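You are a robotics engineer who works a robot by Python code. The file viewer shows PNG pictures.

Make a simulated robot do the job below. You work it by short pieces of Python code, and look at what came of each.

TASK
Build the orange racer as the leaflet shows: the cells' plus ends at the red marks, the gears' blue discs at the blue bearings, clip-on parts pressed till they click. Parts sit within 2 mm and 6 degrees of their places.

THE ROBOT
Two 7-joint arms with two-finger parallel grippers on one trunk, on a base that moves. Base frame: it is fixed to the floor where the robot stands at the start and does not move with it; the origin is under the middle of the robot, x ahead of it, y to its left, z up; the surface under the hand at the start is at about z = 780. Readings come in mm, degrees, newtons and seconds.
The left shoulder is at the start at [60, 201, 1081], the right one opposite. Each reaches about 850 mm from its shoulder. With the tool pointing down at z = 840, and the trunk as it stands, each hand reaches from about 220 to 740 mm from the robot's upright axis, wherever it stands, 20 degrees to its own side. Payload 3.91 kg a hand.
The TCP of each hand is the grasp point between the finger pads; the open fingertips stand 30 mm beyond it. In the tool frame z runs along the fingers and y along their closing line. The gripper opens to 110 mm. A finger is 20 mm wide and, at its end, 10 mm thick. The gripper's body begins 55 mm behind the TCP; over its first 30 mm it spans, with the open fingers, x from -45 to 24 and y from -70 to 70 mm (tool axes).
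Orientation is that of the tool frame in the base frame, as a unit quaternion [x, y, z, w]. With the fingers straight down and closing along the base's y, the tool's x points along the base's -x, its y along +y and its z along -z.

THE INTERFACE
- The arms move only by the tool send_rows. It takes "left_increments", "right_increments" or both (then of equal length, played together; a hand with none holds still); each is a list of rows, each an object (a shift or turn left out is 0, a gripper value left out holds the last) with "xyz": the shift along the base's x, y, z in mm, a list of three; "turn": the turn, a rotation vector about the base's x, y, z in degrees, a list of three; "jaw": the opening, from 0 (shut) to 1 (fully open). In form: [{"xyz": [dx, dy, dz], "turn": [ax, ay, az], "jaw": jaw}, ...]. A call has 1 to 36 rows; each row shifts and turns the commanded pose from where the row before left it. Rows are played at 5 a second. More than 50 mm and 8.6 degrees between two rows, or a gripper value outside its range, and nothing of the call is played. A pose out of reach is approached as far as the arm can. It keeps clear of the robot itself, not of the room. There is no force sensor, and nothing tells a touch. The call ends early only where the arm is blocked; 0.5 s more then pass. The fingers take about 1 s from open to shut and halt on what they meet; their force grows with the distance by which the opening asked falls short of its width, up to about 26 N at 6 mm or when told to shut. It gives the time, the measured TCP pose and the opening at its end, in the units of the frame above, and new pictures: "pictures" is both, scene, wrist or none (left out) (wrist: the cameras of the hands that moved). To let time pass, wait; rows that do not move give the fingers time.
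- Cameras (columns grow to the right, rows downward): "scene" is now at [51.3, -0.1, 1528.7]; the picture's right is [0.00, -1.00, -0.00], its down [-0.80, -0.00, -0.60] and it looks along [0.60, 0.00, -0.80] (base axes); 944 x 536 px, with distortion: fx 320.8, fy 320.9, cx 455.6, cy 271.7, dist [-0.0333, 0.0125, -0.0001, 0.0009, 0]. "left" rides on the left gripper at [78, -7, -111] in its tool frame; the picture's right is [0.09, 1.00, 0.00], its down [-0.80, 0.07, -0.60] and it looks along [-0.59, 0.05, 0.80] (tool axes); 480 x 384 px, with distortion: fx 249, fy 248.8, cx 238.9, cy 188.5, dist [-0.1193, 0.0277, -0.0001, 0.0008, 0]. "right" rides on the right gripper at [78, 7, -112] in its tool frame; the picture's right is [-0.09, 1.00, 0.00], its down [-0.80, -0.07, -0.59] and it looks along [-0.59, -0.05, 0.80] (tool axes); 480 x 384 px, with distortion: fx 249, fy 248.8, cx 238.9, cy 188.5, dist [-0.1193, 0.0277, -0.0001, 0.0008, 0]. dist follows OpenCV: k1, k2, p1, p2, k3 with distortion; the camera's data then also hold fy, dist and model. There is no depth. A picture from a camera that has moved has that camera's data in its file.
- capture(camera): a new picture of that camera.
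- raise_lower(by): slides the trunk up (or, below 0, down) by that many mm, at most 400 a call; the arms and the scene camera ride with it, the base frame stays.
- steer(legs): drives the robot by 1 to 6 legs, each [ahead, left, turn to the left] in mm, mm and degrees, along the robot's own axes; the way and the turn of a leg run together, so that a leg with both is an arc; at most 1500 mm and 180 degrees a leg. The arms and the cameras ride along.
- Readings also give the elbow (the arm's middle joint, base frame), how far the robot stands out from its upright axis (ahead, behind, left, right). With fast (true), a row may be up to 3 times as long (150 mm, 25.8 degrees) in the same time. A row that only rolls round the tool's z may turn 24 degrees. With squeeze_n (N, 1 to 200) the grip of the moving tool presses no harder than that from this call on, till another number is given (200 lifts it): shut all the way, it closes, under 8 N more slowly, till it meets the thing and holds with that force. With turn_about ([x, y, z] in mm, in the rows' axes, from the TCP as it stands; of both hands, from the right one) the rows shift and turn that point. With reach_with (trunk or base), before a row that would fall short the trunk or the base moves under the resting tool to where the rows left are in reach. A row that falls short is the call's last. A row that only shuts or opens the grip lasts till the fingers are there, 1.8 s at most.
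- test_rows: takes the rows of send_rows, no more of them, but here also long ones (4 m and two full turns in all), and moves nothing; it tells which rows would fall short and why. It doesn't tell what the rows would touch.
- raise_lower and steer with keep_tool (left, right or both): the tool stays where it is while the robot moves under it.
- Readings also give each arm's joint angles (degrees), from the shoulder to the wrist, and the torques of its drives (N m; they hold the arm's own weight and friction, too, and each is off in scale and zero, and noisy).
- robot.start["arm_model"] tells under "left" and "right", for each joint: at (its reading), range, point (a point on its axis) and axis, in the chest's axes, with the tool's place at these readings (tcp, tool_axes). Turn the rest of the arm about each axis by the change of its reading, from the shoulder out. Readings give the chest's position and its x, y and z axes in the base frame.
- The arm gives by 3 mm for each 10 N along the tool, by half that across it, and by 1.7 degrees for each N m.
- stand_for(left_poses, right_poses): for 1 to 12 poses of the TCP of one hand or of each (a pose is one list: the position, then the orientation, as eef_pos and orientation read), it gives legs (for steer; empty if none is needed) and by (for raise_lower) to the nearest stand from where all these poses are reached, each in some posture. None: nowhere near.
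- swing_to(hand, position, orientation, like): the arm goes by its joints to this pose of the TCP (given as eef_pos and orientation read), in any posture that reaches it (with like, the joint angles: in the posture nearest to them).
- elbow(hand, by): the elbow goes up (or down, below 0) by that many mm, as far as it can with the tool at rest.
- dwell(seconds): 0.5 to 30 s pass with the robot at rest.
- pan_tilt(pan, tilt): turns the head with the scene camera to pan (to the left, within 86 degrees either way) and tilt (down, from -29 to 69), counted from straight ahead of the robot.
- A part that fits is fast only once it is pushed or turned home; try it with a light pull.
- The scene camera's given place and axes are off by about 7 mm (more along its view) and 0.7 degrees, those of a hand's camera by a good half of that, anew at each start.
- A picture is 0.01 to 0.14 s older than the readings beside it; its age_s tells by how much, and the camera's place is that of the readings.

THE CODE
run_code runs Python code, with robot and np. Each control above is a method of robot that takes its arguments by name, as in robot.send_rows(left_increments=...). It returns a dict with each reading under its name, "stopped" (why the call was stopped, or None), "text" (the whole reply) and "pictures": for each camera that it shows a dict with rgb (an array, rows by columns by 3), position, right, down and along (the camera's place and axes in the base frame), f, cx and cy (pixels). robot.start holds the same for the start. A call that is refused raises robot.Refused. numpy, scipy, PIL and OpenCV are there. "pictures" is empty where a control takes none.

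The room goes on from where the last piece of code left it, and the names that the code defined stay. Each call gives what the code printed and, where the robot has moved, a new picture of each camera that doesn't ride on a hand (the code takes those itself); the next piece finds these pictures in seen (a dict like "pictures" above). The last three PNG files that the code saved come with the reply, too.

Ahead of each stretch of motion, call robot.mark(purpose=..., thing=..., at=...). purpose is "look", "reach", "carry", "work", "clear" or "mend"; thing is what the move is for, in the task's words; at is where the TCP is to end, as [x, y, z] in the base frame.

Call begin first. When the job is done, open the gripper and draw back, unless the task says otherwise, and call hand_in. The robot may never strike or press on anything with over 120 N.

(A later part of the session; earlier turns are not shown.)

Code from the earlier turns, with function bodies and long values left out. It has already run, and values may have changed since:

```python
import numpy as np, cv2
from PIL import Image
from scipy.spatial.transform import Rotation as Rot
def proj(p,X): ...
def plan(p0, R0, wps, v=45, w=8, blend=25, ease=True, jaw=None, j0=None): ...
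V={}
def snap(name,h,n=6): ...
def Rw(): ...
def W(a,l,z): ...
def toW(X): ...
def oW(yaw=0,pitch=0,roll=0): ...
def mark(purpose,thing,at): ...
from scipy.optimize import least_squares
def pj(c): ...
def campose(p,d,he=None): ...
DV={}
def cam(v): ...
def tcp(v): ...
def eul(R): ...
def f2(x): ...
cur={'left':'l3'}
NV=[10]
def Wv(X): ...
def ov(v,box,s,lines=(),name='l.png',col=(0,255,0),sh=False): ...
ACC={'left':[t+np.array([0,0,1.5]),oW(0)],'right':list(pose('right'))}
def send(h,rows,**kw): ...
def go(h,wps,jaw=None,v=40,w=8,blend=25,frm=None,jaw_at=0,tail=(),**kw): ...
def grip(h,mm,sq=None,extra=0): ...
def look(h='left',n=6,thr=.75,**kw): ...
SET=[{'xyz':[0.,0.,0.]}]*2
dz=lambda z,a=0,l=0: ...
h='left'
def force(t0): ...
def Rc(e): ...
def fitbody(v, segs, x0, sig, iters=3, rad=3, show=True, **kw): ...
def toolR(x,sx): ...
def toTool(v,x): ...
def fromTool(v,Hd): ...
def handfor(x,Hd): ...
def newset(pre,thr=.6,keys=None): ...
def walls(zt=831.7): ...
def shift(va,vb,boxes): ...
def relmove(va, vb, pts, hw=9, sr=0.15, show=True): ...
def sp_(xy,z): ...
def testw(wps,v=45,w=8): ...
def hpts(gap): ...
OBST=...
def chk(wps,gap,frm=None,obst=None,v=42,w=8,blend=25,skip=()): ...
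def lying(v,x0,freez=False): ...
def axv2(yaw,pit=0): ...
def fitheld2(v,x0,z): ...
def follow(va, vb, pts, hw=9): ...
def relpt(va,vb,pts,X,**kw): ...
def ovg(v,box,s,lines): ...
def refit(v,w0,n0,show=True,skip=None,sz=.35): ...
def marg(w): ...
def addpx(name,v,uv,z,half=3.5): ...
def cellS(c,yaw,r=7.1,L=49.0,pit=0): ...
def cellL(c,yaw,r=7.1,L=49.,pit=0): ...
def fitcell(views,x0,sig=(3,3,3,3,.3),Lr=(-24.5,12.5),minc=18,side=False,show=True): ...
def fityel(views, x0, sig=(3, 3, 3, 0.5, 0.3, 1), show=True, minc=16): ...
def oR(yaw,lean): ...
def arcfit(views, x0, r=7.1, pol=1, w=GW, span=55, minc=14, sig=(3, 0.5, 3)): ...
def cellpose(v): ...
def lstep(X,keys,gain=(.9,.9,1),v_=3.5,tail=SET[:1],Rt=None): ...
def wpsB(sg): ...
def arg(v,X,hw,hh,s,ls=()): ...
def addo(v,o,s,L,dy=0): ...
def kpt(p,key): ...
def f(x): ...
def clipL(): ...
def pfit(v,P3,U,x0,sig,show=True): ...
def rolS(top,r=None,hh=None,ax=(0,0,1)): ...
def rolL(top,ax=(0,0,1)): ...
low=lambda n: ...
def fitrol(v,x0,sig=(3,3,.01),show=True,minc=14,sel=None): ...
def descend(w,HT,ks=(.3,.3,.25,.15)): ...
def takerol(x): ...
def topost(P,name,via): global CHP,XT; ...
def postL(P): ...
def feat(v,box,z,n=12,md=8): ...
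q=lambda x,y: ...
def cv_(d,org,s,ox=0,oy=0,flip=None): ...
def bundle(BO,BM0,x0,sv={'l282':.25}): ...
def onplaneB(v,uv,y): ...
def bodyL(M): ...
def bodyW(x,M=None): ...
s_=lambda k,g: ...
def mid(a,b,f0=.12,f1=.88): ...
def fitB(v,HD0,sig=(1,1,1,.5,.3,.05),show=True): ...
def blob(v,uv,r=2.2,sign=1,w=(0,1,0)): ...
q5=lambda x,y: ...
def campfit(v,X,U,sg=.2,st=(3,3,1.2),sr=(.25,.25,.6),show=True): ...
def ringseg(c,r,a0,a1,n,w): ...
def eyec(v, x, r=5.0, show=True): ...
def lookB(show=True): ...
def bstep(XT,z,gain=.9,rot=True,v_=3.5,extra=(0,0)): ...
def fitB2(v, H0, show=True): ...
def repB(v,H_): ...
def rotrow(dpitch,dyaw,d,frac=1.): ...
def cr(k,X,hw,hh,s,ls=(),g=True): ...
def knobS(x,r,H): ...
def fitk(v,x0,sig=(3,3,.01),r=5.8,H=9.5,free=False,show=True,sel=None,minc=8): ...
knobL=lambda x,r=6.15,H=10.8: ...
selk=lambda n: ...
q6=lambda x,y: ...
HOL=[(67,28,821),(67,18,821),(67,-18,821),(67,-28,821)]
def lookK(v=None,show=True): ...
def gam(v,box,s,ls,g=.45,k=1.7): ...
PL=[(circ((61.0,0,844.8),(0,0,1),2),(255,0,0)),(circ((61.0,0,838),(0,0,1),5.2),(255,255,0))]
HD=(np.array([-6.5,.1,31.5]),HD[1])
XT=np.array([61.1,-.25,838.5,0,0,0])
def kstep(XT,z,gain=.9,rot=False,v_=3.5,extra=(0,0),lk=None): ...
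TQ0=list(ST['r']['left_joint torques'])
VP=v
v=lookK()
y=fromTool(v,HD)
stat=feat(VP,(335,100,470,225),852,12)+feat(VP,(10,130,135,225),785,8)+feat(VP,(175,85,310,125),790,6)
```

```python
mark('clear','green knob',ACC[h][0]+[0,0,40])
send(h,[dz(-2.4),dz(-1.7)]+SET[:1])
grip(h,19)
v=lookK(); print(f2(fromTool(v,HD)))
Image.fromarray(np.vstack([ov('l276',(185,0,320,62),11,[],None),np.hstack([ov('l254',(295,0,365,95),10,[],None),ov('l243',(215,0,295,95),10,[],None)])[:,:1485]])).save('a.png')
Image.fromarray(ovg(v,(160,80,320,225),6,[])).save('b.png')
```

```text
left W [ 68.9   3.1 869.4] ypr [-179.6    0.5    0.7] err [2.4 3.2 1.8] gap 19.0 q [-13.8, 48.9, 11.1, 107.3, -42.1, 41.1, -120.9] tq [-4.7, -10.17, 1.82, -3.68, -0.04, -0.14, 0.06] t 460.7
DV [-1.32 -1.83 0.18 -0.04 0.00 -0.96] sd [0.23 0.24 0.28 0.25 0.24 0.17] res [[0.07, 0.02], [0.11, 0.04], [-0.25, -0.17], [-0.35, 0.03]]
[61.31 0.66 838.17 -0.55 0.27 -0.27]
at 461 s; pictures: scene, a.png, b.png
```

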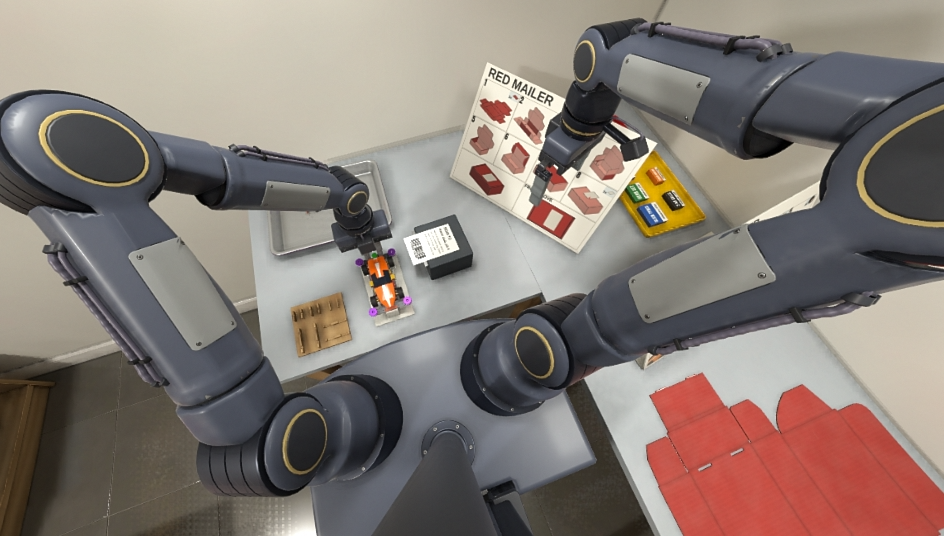

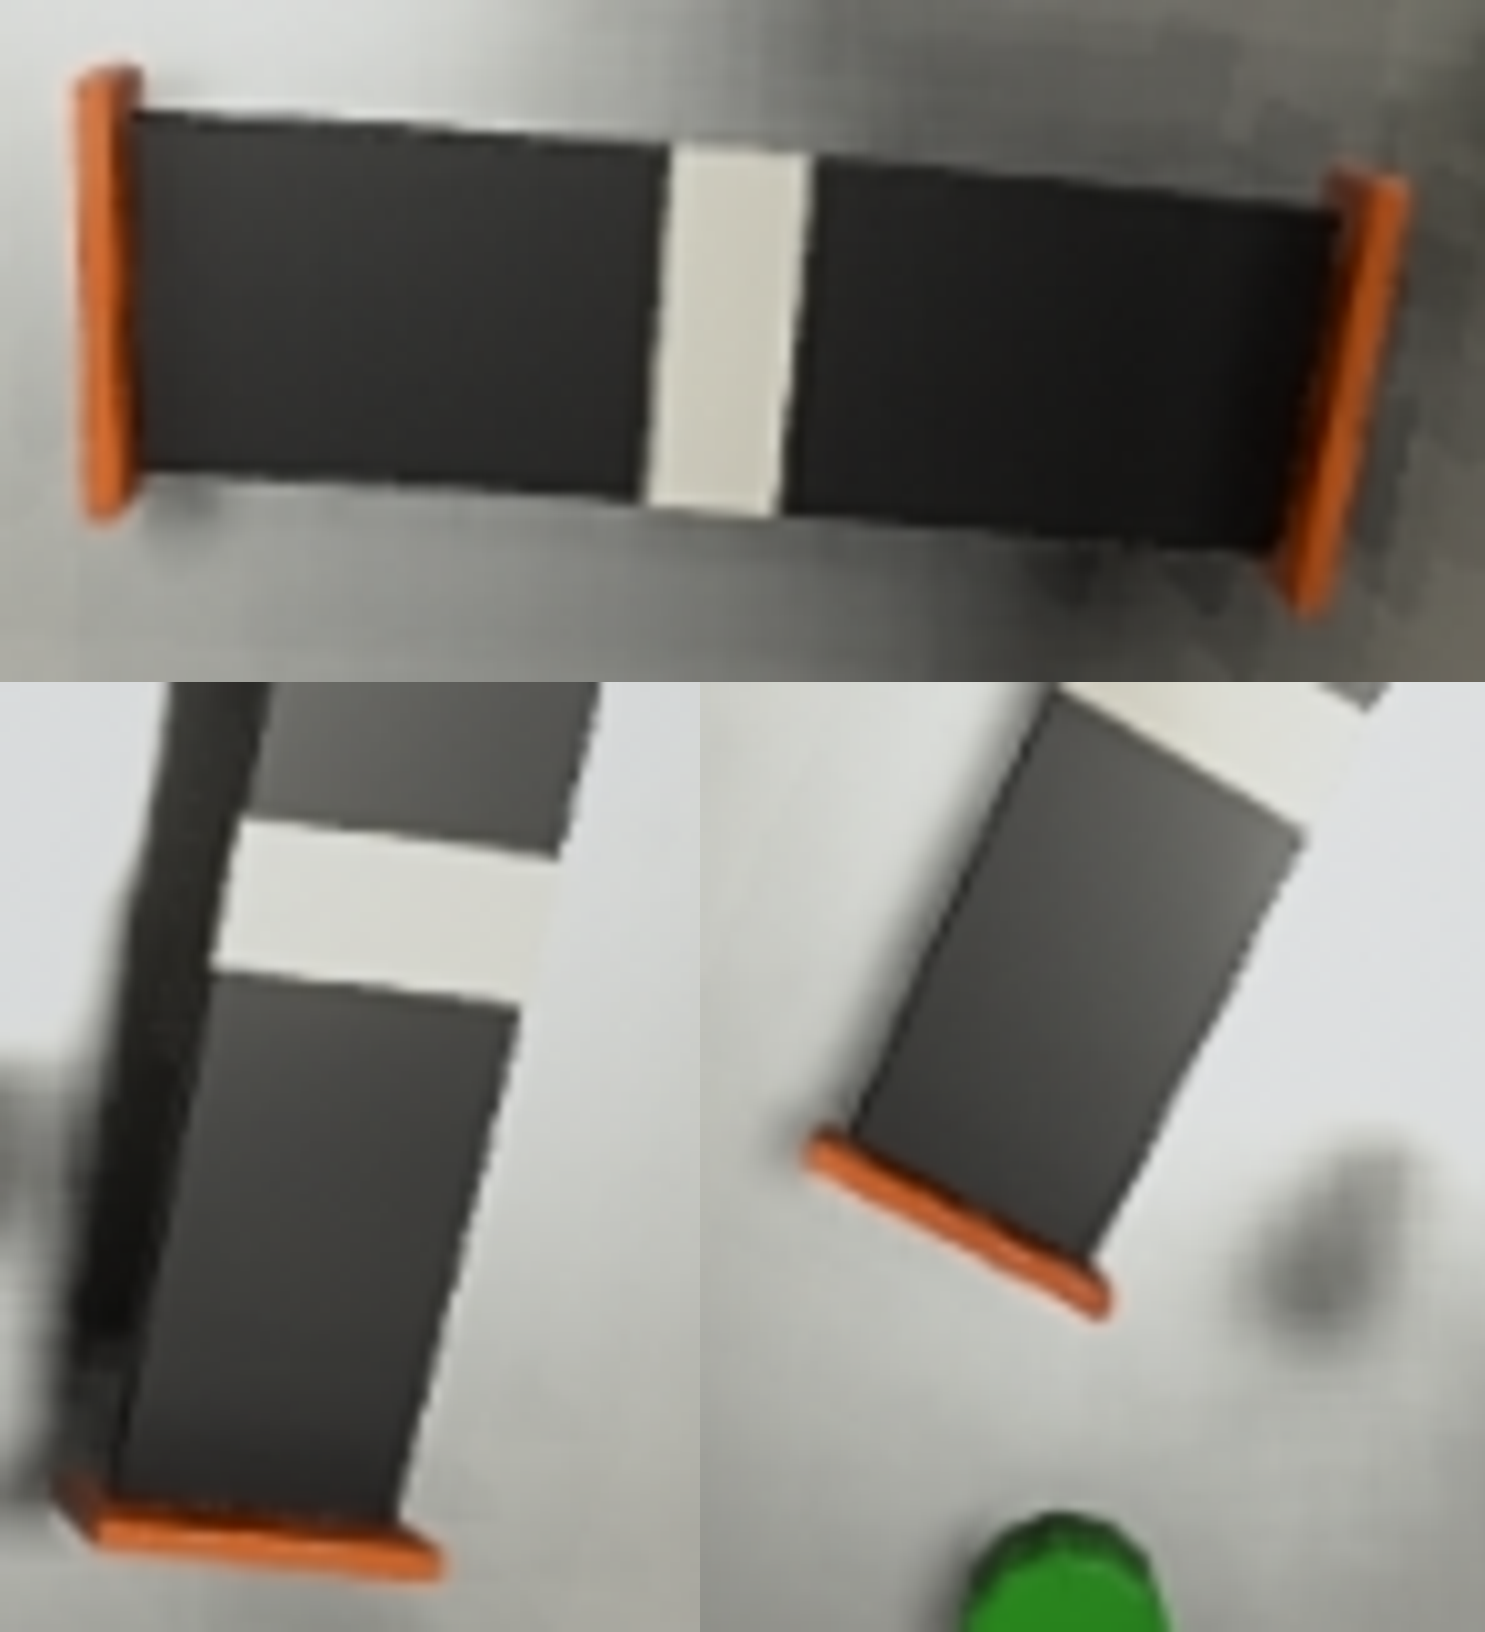

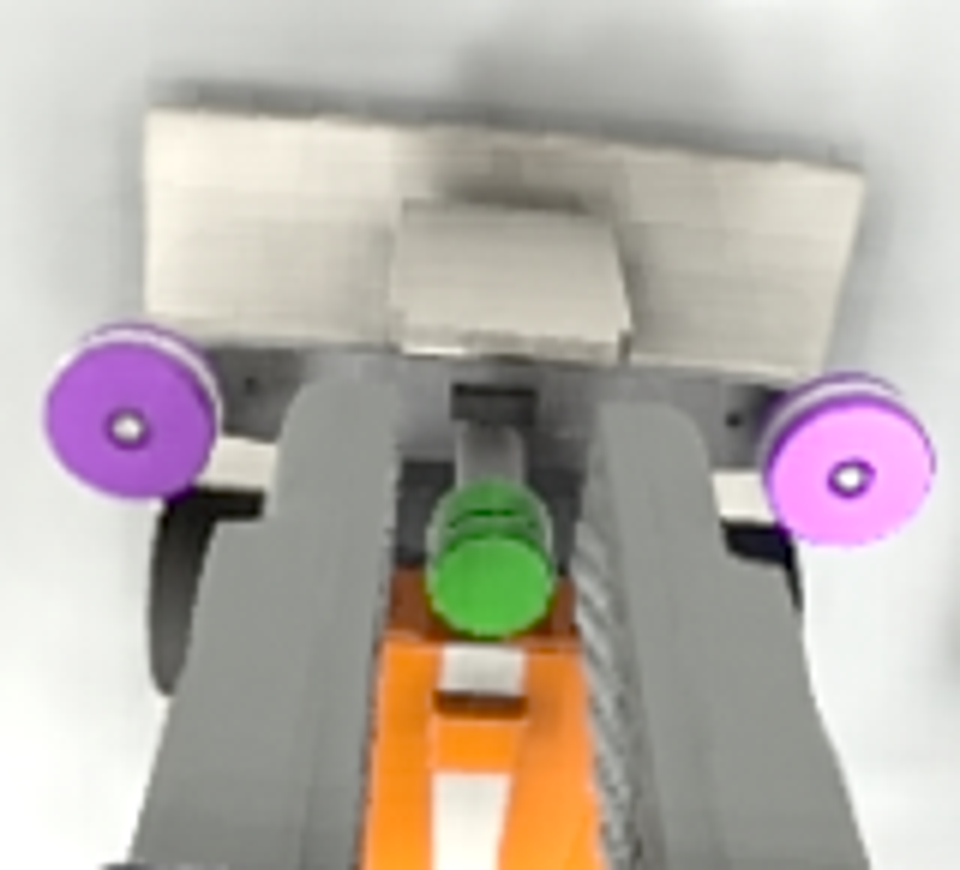

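```python
WO_={}
WO_['l120']=cv_(dict(FbM=(226,99),RbM=(42,178),RtM=(43,293),FtM=(226,229),FbP=(636,300),FtP=(642,402),RtP=(458,443),SFM=(418,273),SFP=(466,290),SRM=(262,323),SRP=(305,345),KFM=(367,122),KFP=(471,175)),(300,105),8)
WO_['l121']=cv_(dict(FbM=(1022,114),RbM=(811,186),RtM=(813,314),FtM=(1024,260),FbP=(1452,294),FtP=(1460,411),RtP=(1252,441),SFM=(1215,287),SFP=(1273,303),SRM=(1052,332),SRP=(1108,348),KFM=(1176,120),KFP=(1279,171)),(307,126),8,800)
WO_['l104']=cv_(dict(FbM=(105,777),RbM=(5,845),RtM=(8,940),FtM=(112,884),FbP=(659,840),FtP=(672,932),RtP=(522,991),SFM=(360,870),SFP=(418,877),SRM=(253,928),SRP=(308,935),KFM=(300,750),KFP=(432,768),KRM=(211,800)),(366,113),8,0,576)
WO_['l105']=cv_(dict(FbM=(903,787),FtM=(908,905),FbP=(1490,845),FtP=(1505,946),RtP=(1325,997),SFM=(1170,885),SFP=(1232,890),SRM=(1047,931),SRP=(1107,936),KFM=(1105,751),KFP=(1250,765),KRM=(1003,795)),(382,136),8,800,576)
WO_['l276']=cv_(dict(FtM=(76,82),RtM=(85,520),FtP=(1412,180),RtP=(1325,617),SFM=(671,143),SFP=(812,152),SRM=(646,506),SRP=(778,516),BFM=(133,110),BRM=(140,472),BFP=(1340,208),BRP=(1270,553)),(185,0),11)
WO_['l254']=cv_(dict(SRM=(243,817),SFM=(558,860),SRP=(211,969),SFP=(521,1005),RtP=(95,1548),FtP=(445,1583),BFP=(398,1522)),(295,0),10,0,682)
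WO_['l243']=cv_(dict(SFP=(1307,832),SRP=(1058,688),RtP=(800,1162),FtP=(1103,1325),BRP=(853,1135),BFP=(1088,1262)),(215,0),10,700,682)
WM0=dict(Fb=(-8,29,6),Rb=(8,29,6),Ft=(-8,29,15),Rt=(8,29,15),SF=(-6.5,3,11),SR=(6.5,3,11),BF=(-6.5,27,11),BR=(6.5,27,11),KF=(-6.5,7,0),KR=(6.5,7,0))
def bundleW(BO,BM0,x0,z0=780.9):
    names=list(BM0); views=list(BO)
    def unpack(x): return x[:4],x[4:4+3*len(names)].reshape(-1,3),x[4+3*len(names):].reshape(-1,6)
    def pts(M,ks): return np.array([M[names.index(k[:2])]*[1,{'P':1,'M':-1,'C':0}[k[2]],1] for k in ks])
    def f(x,full=False):
        ps,M,D=unpack(x); R_=Rot.from_euler('ZX',[ps[2],ps[3]],degrees=True); r=[];out={}; m=dict(zip(names,M))
        for v,d in zip(views,D):
            X=Wv(R_.apply(pts(M,BO[v]))+[ps[0],ps[1],z0]); t,Rc_=campose(V[v],d)
            e=pj(Rc_.inv().apply(X-t))-np.array(list(BO[v].values())); out[v]=e; r.append(e.ravel()/.3)
            r.append(d/np.r_[[1.5]*3,[.25]*3])
        r.append((M-np.array(list(BM0.values()))).ravel()/15); r.append([(m['Ft'][0]+m['Rt'][0])*10,ps[3]/1.,m['KF'][2]*3,m['KR'][2]*10-m['KF'][2]*10,(m['KR'][1]-m['KF'][1])*10,(m['Rb'][1]-m['Rt'][1])*10,(m['Fb'][1]-m['Ft'][1])*10,(m['BF'][2]-m['SF'][2])*3,(m['BR'][2]-m['SR'][2])*3])
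        return out if full else np.concatenate(r)
    s=least_squares(f,np.r_[x0,np.array(list(BM0.values()),float).ravel(),np.zeros(6*len(views))],loss='soft_l1',f_scale=1.5)
    ps,M,D=unpack(s.x); out=f(s.x,True)
    print('pose',f2(ps))
    for n_,m in zip(names,M): print(n_,f2(m))
    for v,d in zip(views,D): print(v,f2(d),'rms',round(float(np.sqrt((out[v]**2).mean())),2),[k for k,e in zip(BO[v],out[v]) if np.linalg.norm(e)>.8])
    return ps,dict(zip(names,M)),dict(zip(views,D))
pw,WM,WD=bundleW(WO_,WM0,[293,124,0,0])
```

```text
pose [291.90 123.67 1.28 -0.15]
Fb [-8.95 28.01 5.90]
Rb [8.72 27.87 5.80]
Ft [-8.82 28.03 15.45]
Rt [8.82 27.89 15.29]
SF [-7.42 2.98 11.54]
SR [7.19 3.04 12.09]
BF [-7.33 26.12 11.50]
BR [7.01 25.89 12.07]
KF [-6.52 6.99 0.03]
KR [6.30 7.00 0.02]
l120 [-0.74 -0.23 0.55 0.16 -0.20 0.11] rms 0.24 []
l121 [0.04 -0.05 0.48 0.17 -0.15 0.09] rms 0.37 ['SFM', 'SRP']
l104 [-0.30 0.26 1.01 -0.04 -0.01 0.18] rms 0.25 []
l105 [-0.85 1.40 0.15 -0.10 0.15 0.25] rms 0.3 ['FtP', 'RtP']
l276 [0.00 -0.34 -1.89 0.01 -0.02 -0.14] rms 0.22 []
l254 [0.70 -0.62 -0.63 -0.09 0.10 -0.35] rms 0.22 []
l243 [1.24 -0.24 -0.64 0.03 -0.01 0.03] rms 0.28 []
at 461 s; pictures: none, as the robot has not moved
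```

```python
print(v)
def blockL(x0,x1,w,z0,z1): return [np.array([[x0,w,z1],[x1,w,z1],[x1,-w,z1],[x0,-w,z1],[x0,w,z1]]),np.array([[x1,w,z1],[x1,w,z0],[x1,-w,z0],[x1,-w,z1]])]
BL=blockL(39.0,47.2,4.75,849.7,853.2)
ims=[cr(k,(43,0,852),17,17,22,BL,g=True) for k in ('l305',v)]+[cr(k,(43,0,852),17,17,22,(),g=True) for k in ('l305',v)]
Image.fromarray(np.vstack([np.hstack(ims[:2]),np.hstack(ims[2:])])).save('a.png')
XW=np.array([291.9,123.7,780.9,1.3,0,0]); HWG=np.array([-.7,0,38.4]); Rg=oW(-180+1.3); G=W(*XW[:3])-Rg.apply(HWG); print(f2(toW(G)))
p0,R0=ACC[h]; e_=Rw().apply([2.5,2,2.5])
wps=[(p0+Rw().apply([2,0,34]),R0),(W(170,58,898),Rg),(G-e_+Rw().apply([-8,-4,62]),Rg),(G-e_+[0,0,18],Rg)]
print(chk(wps,64,v=42,blend=20,skip=('wing',)))
print(robot.test_rows(left_increments=plan(p0,R0,wps+[(G,Rg),(G+[0,0,70],Rg),(W(43,0,915),oW(-180)),(W(43,0,885),oW(-180))],v=48,w=8.4,blend=20)[:36])['text'])
```

```text
l317
l305 (233, 79) 22
l317 (222, 185) 22
l305 (233, 79) 22
l317 (222, 185) 22
[292.60 123.72 819.30]
{'bumpR': (-0.4, 'f'), 'mid': (1.9, 'f'), 'wheelsR': (2.9, 'f'), 'rolRL': (11.0, 'f'), 'rolRR': (11.4, 'f'), 'car': (10.6, 'f')}
every row is in reach
at 461 s; pictures: scene, a.png
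```

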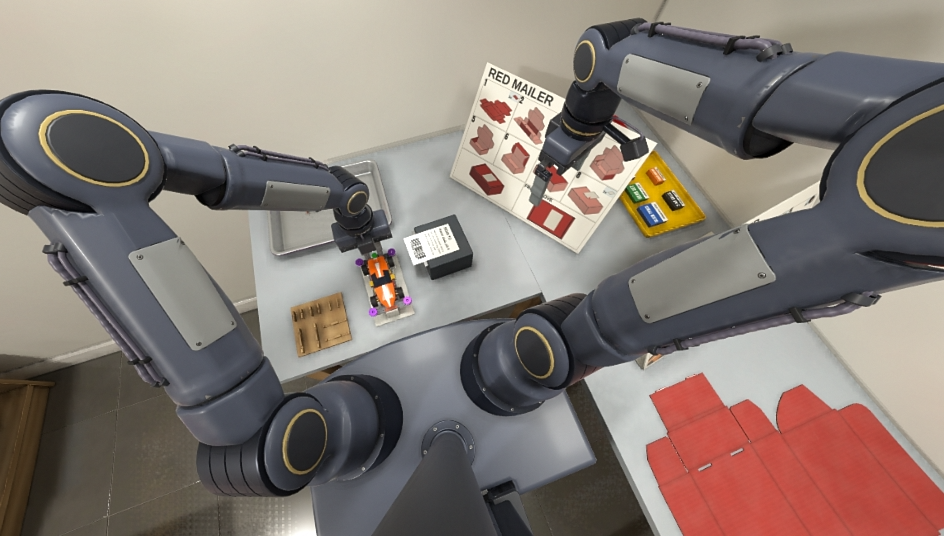

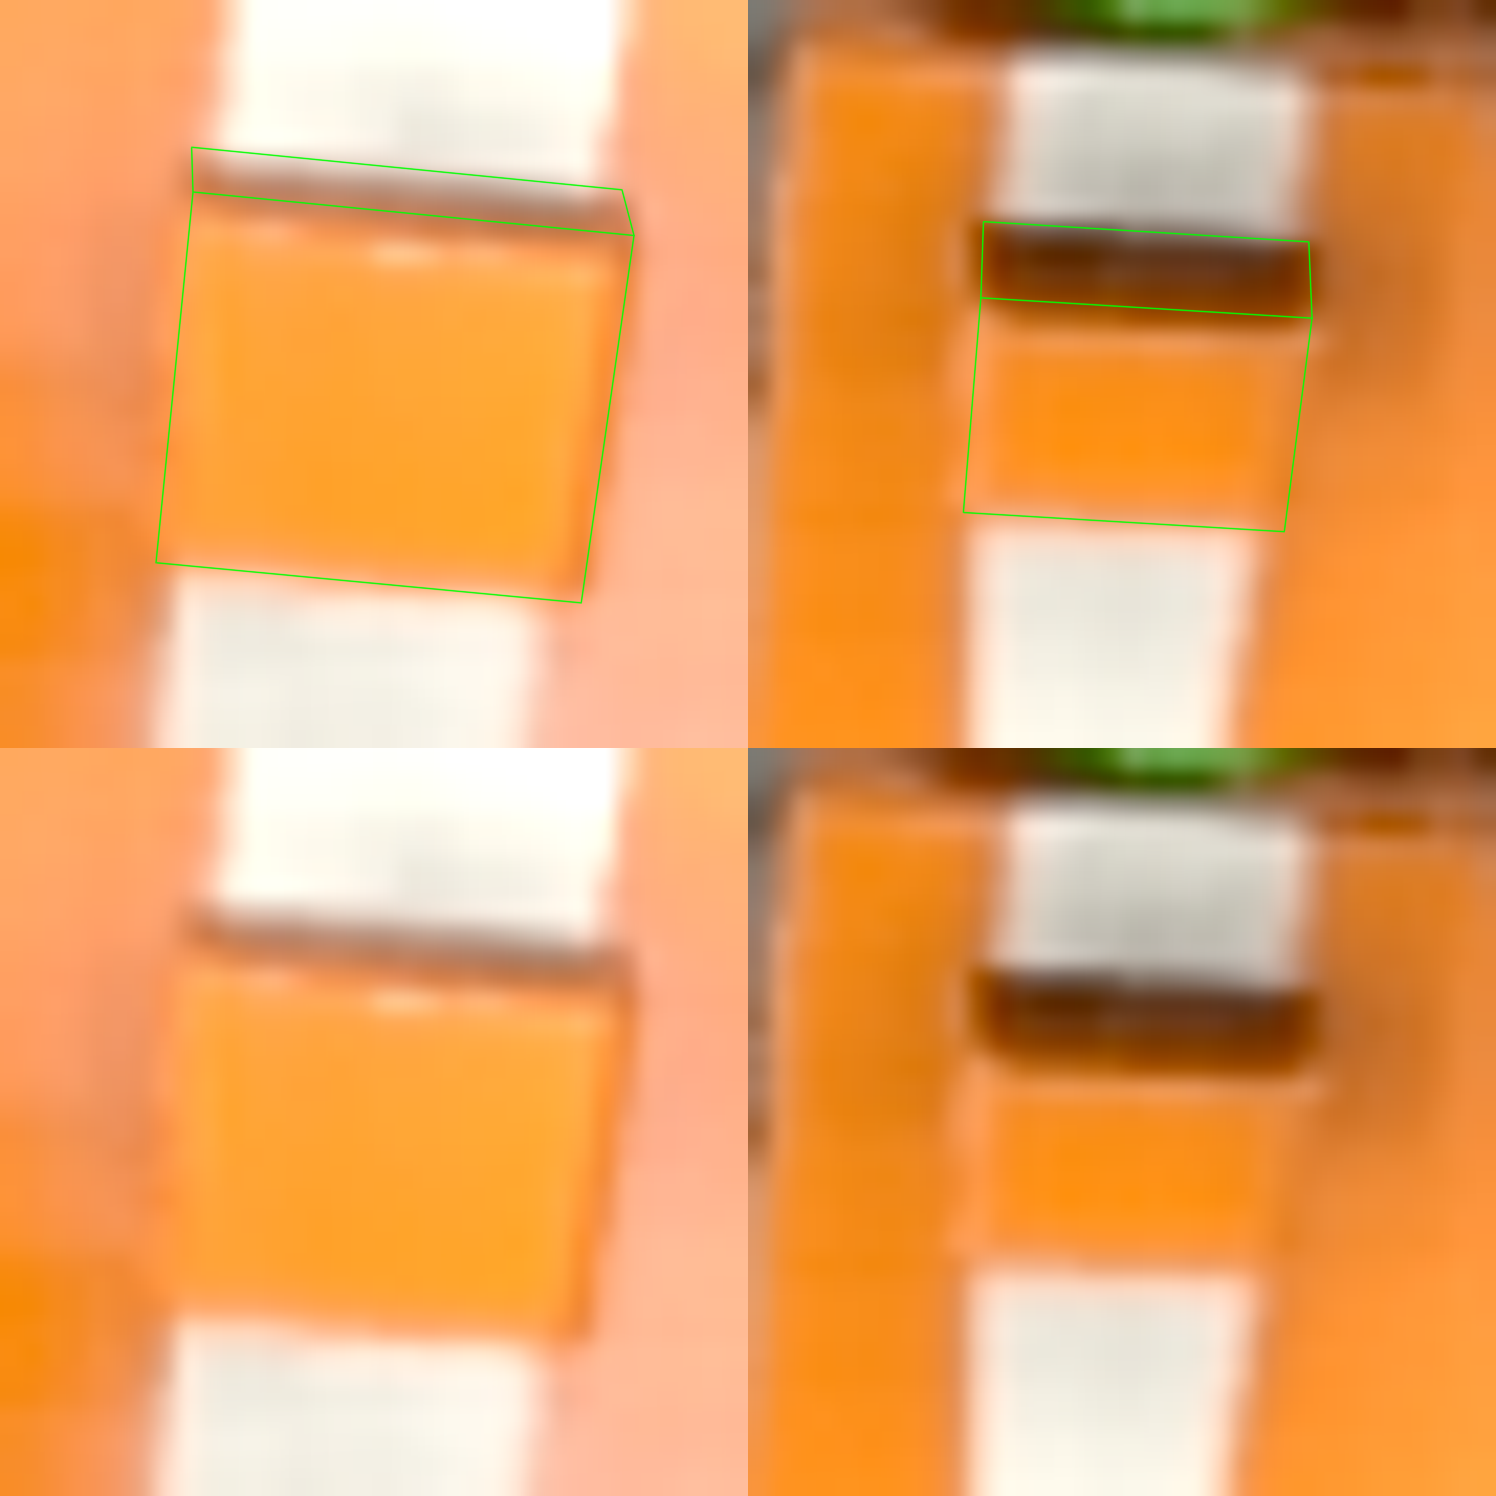

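```python
OBST['knob']=(55,67.5,-6.3,6.3,838,850)
rows=plan(p0,R0,wps,v=42,w=8,blend=20); P=toW(p0+np.cumsum([r['xyz'] for r in rows],0)); print(np.round(P).tolist())
mark('reach','wing',G)
go(h,wps,jaw=64,jaw_at=2,v=42,blend=20,tail=SET)
v=look(h,quiet=True,only=())
WMs={k:m.copy() for k,m in WM.items()}
def wingL(M=None):
    M=M or WMs; s=lambda k,g:M[k]*[1,g,1]; L=[np.array([s('BF',1),s('BF',-1),s('BR',-1),s('BR',1),s('BF',1)]),np.array([s('SF',1),s('SF',-1),s('SR',-1),s('SR',1),s('SF',1)])]
    for g in (1,-1): L.append(np.array([s('Ft',g),s('Rt',g),s('Rb',g),s('Fb',g),s('Ft',g)]))
    L.append(np.array([s('KR',1)+[0,0,9],s('KR',1),s('KR',-1),s('KR',-1)+[0,0,9]])); return L
wingW=lambda x:[Rc(x[3:]).apply(L)+x[:3] for L in wingL()]
Image.fromarray(ovg(v,(160,110,320,200),9,wingW(XW))).save('a.png')
```

```text
[[68.0, 0.0, 888.0], [92.0, 13.0, 901.0], [127.0, 33.0, 900.0], [162.0, 53.0, 898.0], [197.0, 73.0, 893.0], [233.0, 91.0, 887.0], [268.0, 110.0, 881.0], [286.0, 120.0, 855.0], [290.0, 122.0, 835.0]]
left W [291.3 122.8 835.8] ypr [-178.7    0.4    0.4] err [1.2 1.1 1. ] gap 64.5 q [4.5, 69.0, 14.3, 55.8, -37.8, 62.5, -157.1] tq [-6.44, -14.29, 1.96, -5.19, -0.07, -0.25, 0.08] t 463.0
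at 463 s; pictures: scene, a.png
```

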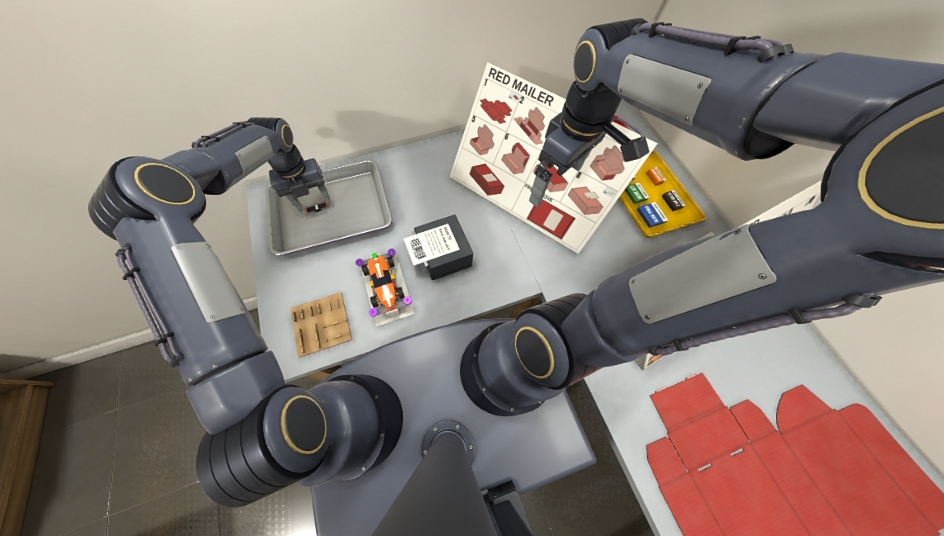

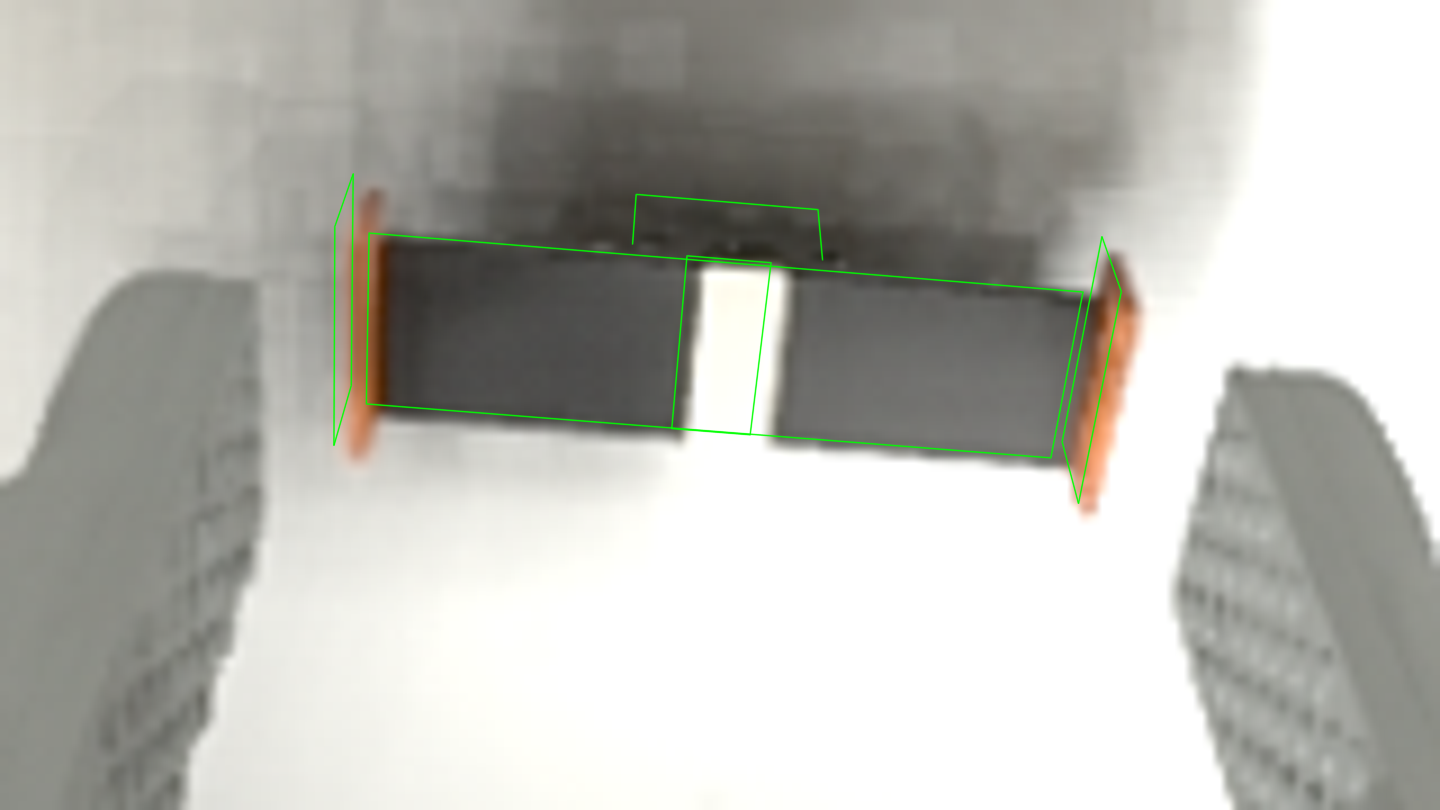

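```python
print(v)
WO_[v]=cv_(dict(RbP=(365,190),RtP=(349,243),FtP=(349,463),RbM=(1120,253),RtM=(1141,307),FtM=(1096,517),SRP=(702,265),SRM=(789,271),SFP=(686,440),SFM=(772,447),BFP=(378,417),BFM=(1066,468),BRM=(1098,298),BRP=(388,243)),(160,110),9)
pw,WM,WD=bundleW(WO_,WM0,[292,124,1,0]); WMs={k:m.copy() for k,m in WM.items()}
DV[v]=WD[v].copy(); XW=np.array([pw[0],pw[1],780.9,pw[2],0,0])
w_=lambda k,g:WMs[k]*[1,g,1]; GRY=(1/3,1/3,1/3)
WSEG=[(mid(w_('SF',1),w_('SF',-1),.1,.9)*0+mid(w_('SR',1),w_('SR',-1),.12,.88),GRY)]
for g in (1,-1):
    WSEG+=[(mid(w_('SF',g),w_('SR',g),.08,.92),GRY),(mid(w_('SF',g),w_('BF',g),.12,.85),GRY)]
    WSEG+=[(mid(w_('Ft',g),w_('Rt',g),.12,.88),(1,0,-1))]
xw=fitbody(v,WSEG,XW,(2,2,.3,1,.05,.05)); hd=toTool(v,xw); print(f2(hd[0]),f2((Rot.from_euler('x',180,degrees=True)*hd[1]).as_euler('ZYX',degrees=True)))
v=descend(hd[0],HWG)
t,R_=tcp(v); xg=np.r_[toW(t+R_.apply(HWG)),xw[3:]]
x2=fitbody(v,WSEG,xg,(3,3,1.5,1,.05,.05),rad=5); hd=toTool(v,x2); print(f2(hd[0]),f2(toW(V[v]['tcp'])),f2(toW(ACC[h][0])))
Image.fromarray(ovg(v,(160,120,320,210),9,wingW(x2))).save('a.png')
```

```text
l318
pose [291.82 123.49 1.31 -0.09]
Fb [-8.93 27.99 5.95]
Rb [8.52 27.97 5.97]
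Ft [-8.81 28.02 15.53]
Rt [8.81 27.92 15.37]
SF [-7.37 3.01 11.57]
SR [7.26 3.05 12.08]
BF [-7.28 26.13 11.49]
BR [7.11 25.85 11.79]
KF [-6.49 6.98 0.07]
KR [6.35 6.99 0.06]
l120 [-0.75 -0.34 0.49 0.21 -0.21 0.14] rms 0.24 []
l121 [-0.03 -0.19 0.47 0.21 -0.15 0.10] rms 0.38 ['SFM', 'SRP']
l104 [-0.42 0.07 1.01 -0.02 -0.02 0.19] rms 0.26 ['FtP']
l105 [-0.99 1.22 0.15 -0.07 0.16 0.25] rms 0.32 ['FtP', 'RtP']
l276 [-0.10 -0.47 -1.86 0.00 -0.03 -0.11] rms 0.21 []
l254 [0.55 -0.71 -0.46 -0.09 0.09 -0.26] rms 0.2 []
l243 [1.10 -0.40 -0.60 0.02 -0.02 0.05] rms 0.31 []
l318 [0.66 0.99 -1.07 -0.11 0.03 -0.13] rms 0.22 []
fit [292.51 123.62 782.19 1.22 0.00 0.00] rms 0.09 77
[1.30 -0.10 52.53] [0.01 -0.39 0.52]
fit [292.47 124.21 782.29 1.47 0.01 0.00] rms 0.09 81
[-1.09 -0.30 39.02] [293.75 124.21 821.30] [292.00 121.73 820.66]
at 464 s; pictures: scene, a.png
```

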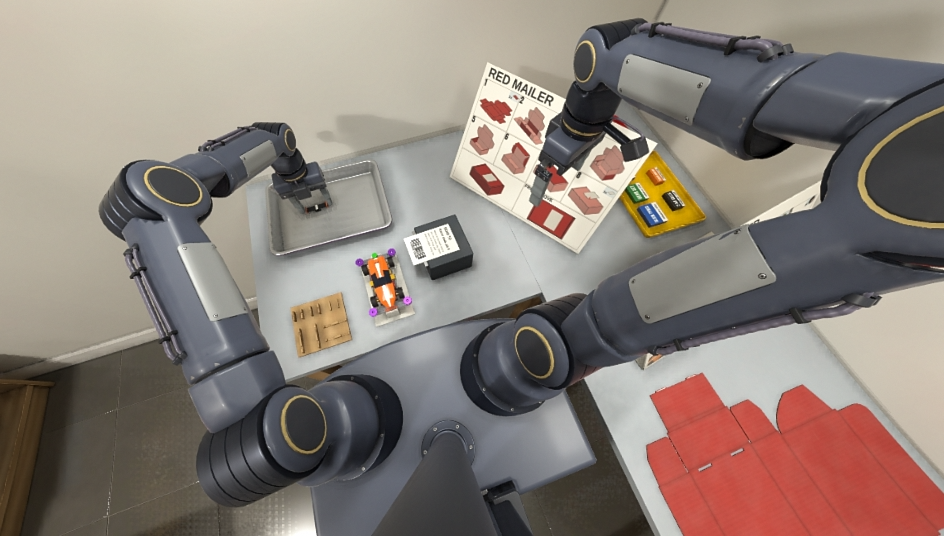

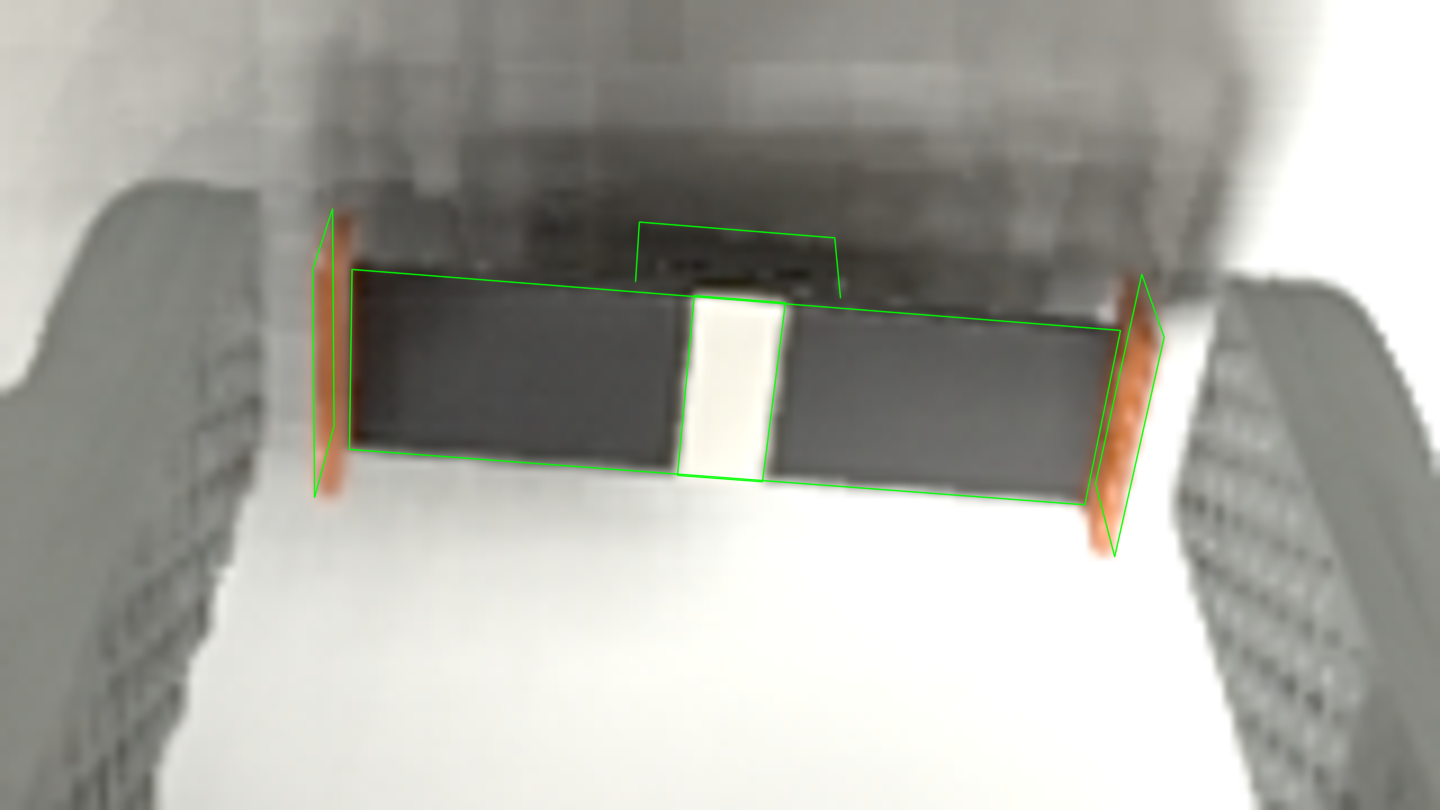

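```python
grip(h,0); v=look(h,quiet=True,only=()); print(f2(toW(V[v]['tcp'])))
WSEG2=[s for s in WSEG if s[1]==GRY]
t,R_=tcp(v); xg=np.r_[toW(t+R_.apply([-1.6,0,40.0])),x2[3:]]
x3=fitbody(v,WSEG2,xg,(3,3,.02,1,.05,.05),rad=3); HD=toTool(v,x3); print(f2(HD[0]),f2((Rot.from_euler('x',180,degrees=True)*HD[1]).as_euler('ZYX',degrees=True)))
Image.fromarray(ovg(v,(160,120,320,210),9,wingW(x3))).save('a.png')
```

```text
left W [293.8 124.4 821.6] ypr [-178.4    0.3    0.5] err [1.8 2.7 0.9] gap 56.1 q [4.7, 70.8, 14.1, 54.3, -38.0, 62.0, -157.4] tq [-6.43, -14.71, 2.2, -5.5, -0.03, -0.16, 0.07] t 465.3
[293.78 124.43 821.60]
fit [291.89 124.43 781.62 1.82 0.01 0.01] rms 0.13 57
[-1.53 -0.27 40.00] [0.26 -0.52 0.32]
at 465 s; pictures: scene, a.png
```

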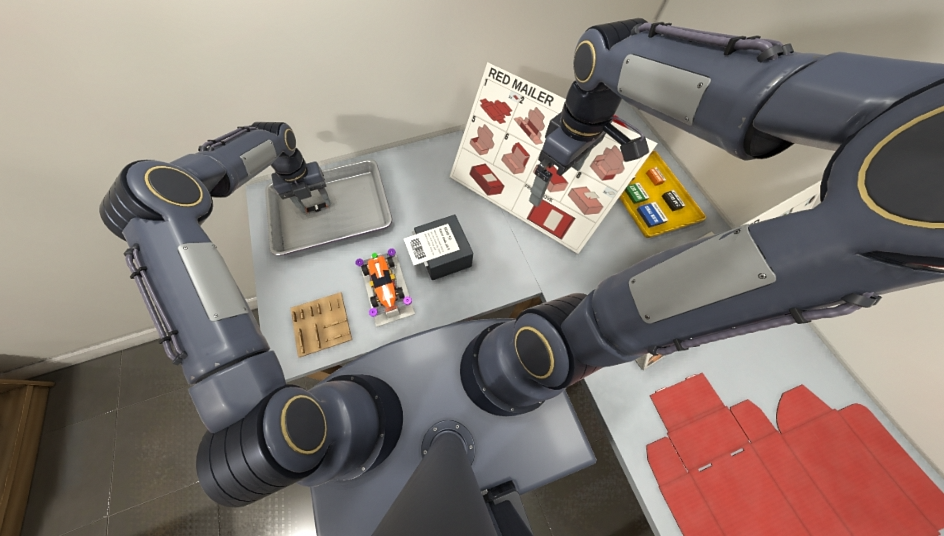

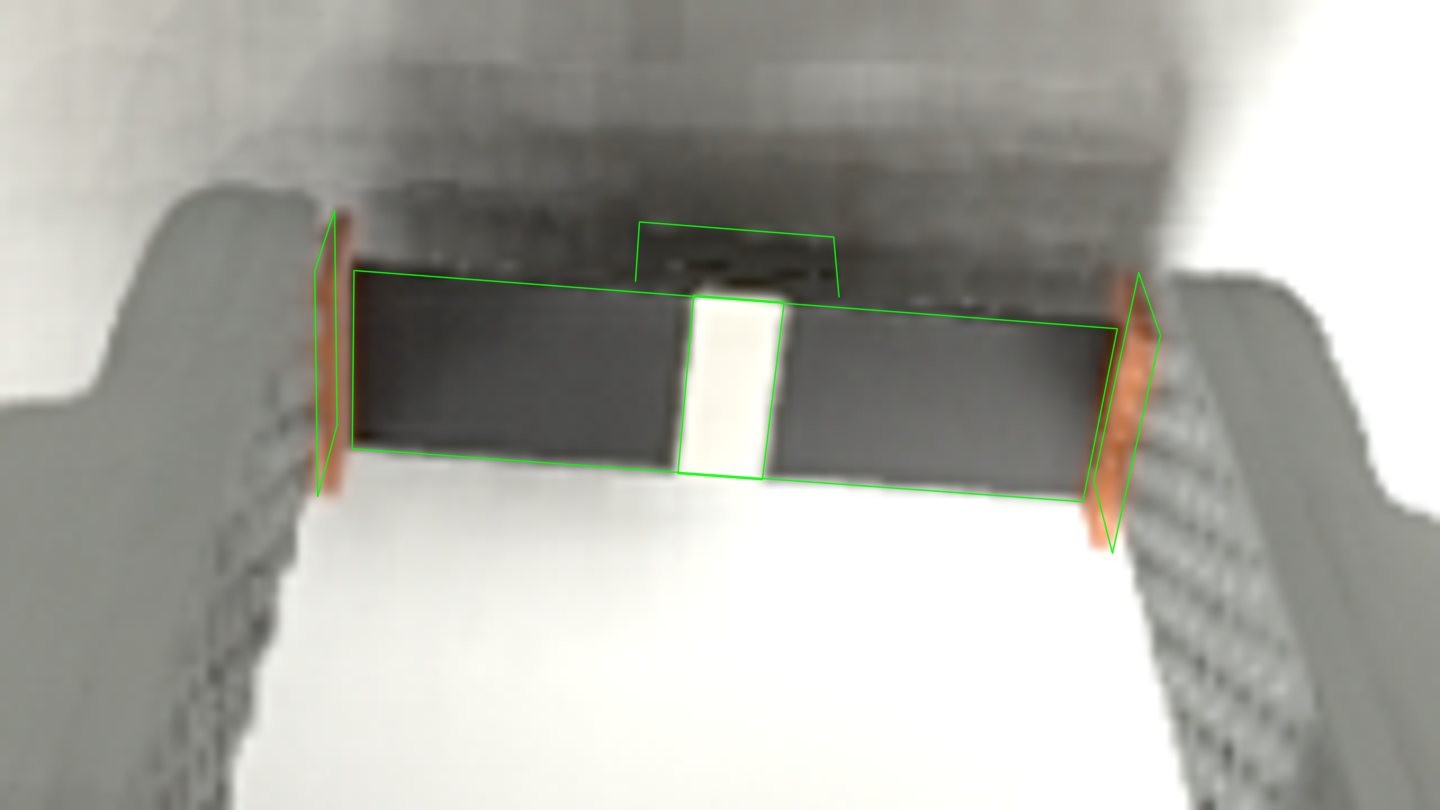

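```python
XT=np.array([42.95,0,849.6,0,0,0]); pT,RT_=handfor(XT,HD); print(f2(toW(pT)),eul(RT_))
p0,R0=ACC[h]; e_=Rw().apply([1.2,.3,2]); del OBST['wing']
wps=[(p0+[0,0,58],R0),(W(160,58,912),RT_),(pT-e_+Rw().apply([5,2,36]),RT_),(pT-e_+[0,0,17],RT_)]
print(chk(wps,56,v=42,blend=20))
mark('carry','wing',pT)
go(h,wps,v=42,w=8,blend=20,tail=SET)
DVB=np.array([-1,-1.3,-.5,-.05,-.03,-.6])
v=lookK(); y=fromTool(v,HD); print(f2(y),f2(V[v]['err'][:3]))
BL=[(L,(255,0,0)) for L in blockL(38.85,47.05,4.8,849.7,853.4)]
ov(v,(150,70,330,230),7,BL+wingW(y)+[(L,(255,255,0)) for L in knobL(np.array([61,-.1,849.5]),5.95,11)],'a.png');
```

```text
[44.84 -0.06 889.58] [179.7   0.3   0.5]
{'table': (17.7, 'f'), 'car': (16.4, 'f')}
left W [ 44.7   1.2 909.9] ypr [179.8   0.6   0.8] err [1.  1.6 5.3] gap 56.1 q [-14.9, 41.9, 14.0, 111.5, -39.3, 44.5, -120.8] tq [-3.76, -9.35, 2.01, -4.03, 0.03, -0.05, 0.0] t 467.9
DV [0.00 -0.73 -0.77 -0.06 -0.10 -0.92] sd [0.38 0.37 0.35 0.25 0.25 0.15] res [[0.01, 0.06], [0.01, 0.17], [0.0, -0.23], [0.11, -0.42], [-0.2, -0.08]]
[42.87 0.42 869.16 -0.83 0.19 -0.31] [1.26 0.90 4.55]
at 468 s; pictures: scene, a.png
```

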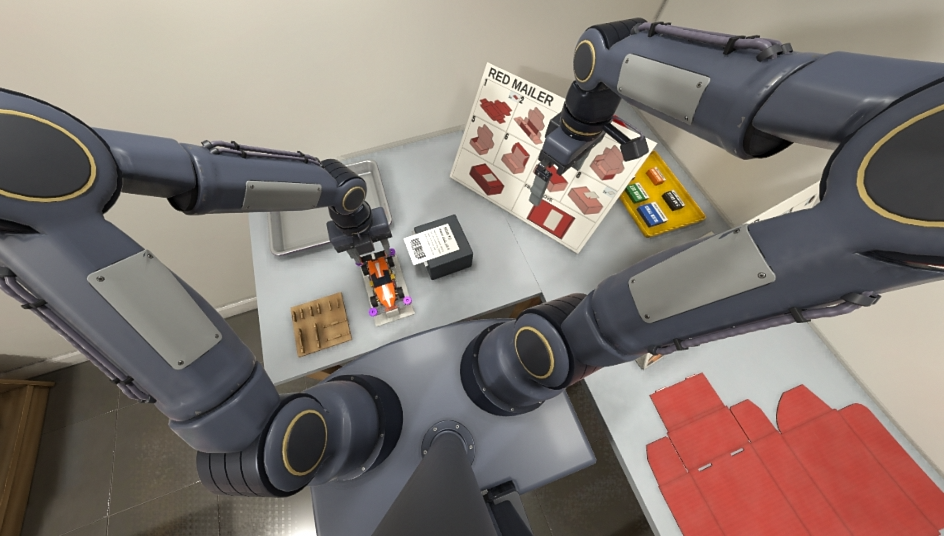

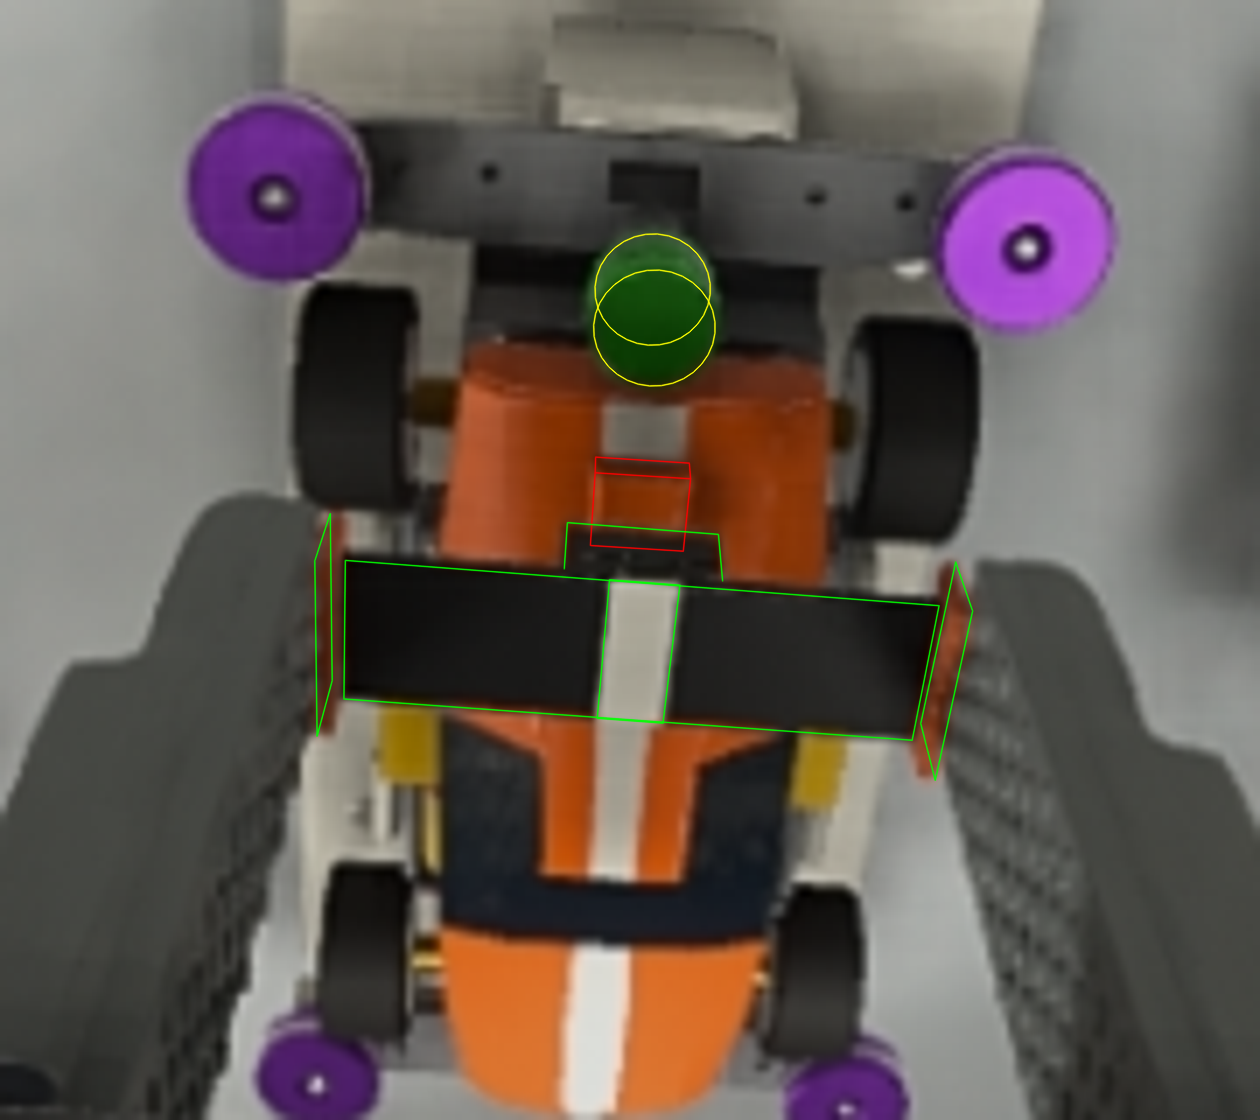

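```python
def lookW(v=None,show=True):
    if v is None:
        NV[0]+=1; v='l'+str(NV[0]); snap(v,h,8); cur[h]=v; DV[v]=DVB.copy()
    lookK(v,show=False); P=[];U=[];sg=[]
    for X,r,s,w in [((65.8,40,830.5),2.2,.15,1),((65.8,-40,830.5),2.2,.15,1),((-65.8,40,830.5),1.5,.3,1),((-65.8,-40,830.5),1.5,.3,1)]+[(X,2,.3,-1) for X in HOL]:
        u=proj(cam(v),Wv(np.array([X],float)))[0]
        if u[1]>229: continue
        b=blob(v,u,r,w,(0,1,0))
        if np.linalg.norm(b-u)<1.5: P.append(X);U.append(b);sg.append(s)
    campfit(v,P,U,sg=sg,show=show); t=tcp(v)[0]; V[v]['err']=np.r_[toW(t)-toW(ACC[h][0]),0,0,0]; return v
lookW(v); y=fromTool(v,HD); print(f2(y))
x3=fitbody(v,WSEG2,y,(3,3,.02,1,.05,.05),rad=3); print(f2(toTool(v,x3)[0]))
Image.fromarray(np.hstack([gam(v,(222,118,262,165),20,[],.55,1.6),gam(v,(222,118,262,165),20,BL+wingW(y),.55,1.6)])).save('a.png')
```

```text
DV [0.27 -0.75 -0.61 -0.05 0.08 -0.88] sd [0.22 0.31 0.30 0.20 0.16 0.09] res [[0.04, 0.02], [-0.02, 0.17], [-0.08, 0.01], [0.18, 0.1], [0.01, -0.29], [0.1, -0.47], [-0.27, -0.14]]
[43.00 0.44 869.32 -0.79 0.37 -0.36]
fit [43.06 0.44 869.33 -0.89 0.38 -0.36] rms 0.16 54
[-1.47 -0.27 40.00]
at 468 s; pictures: a.png
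```

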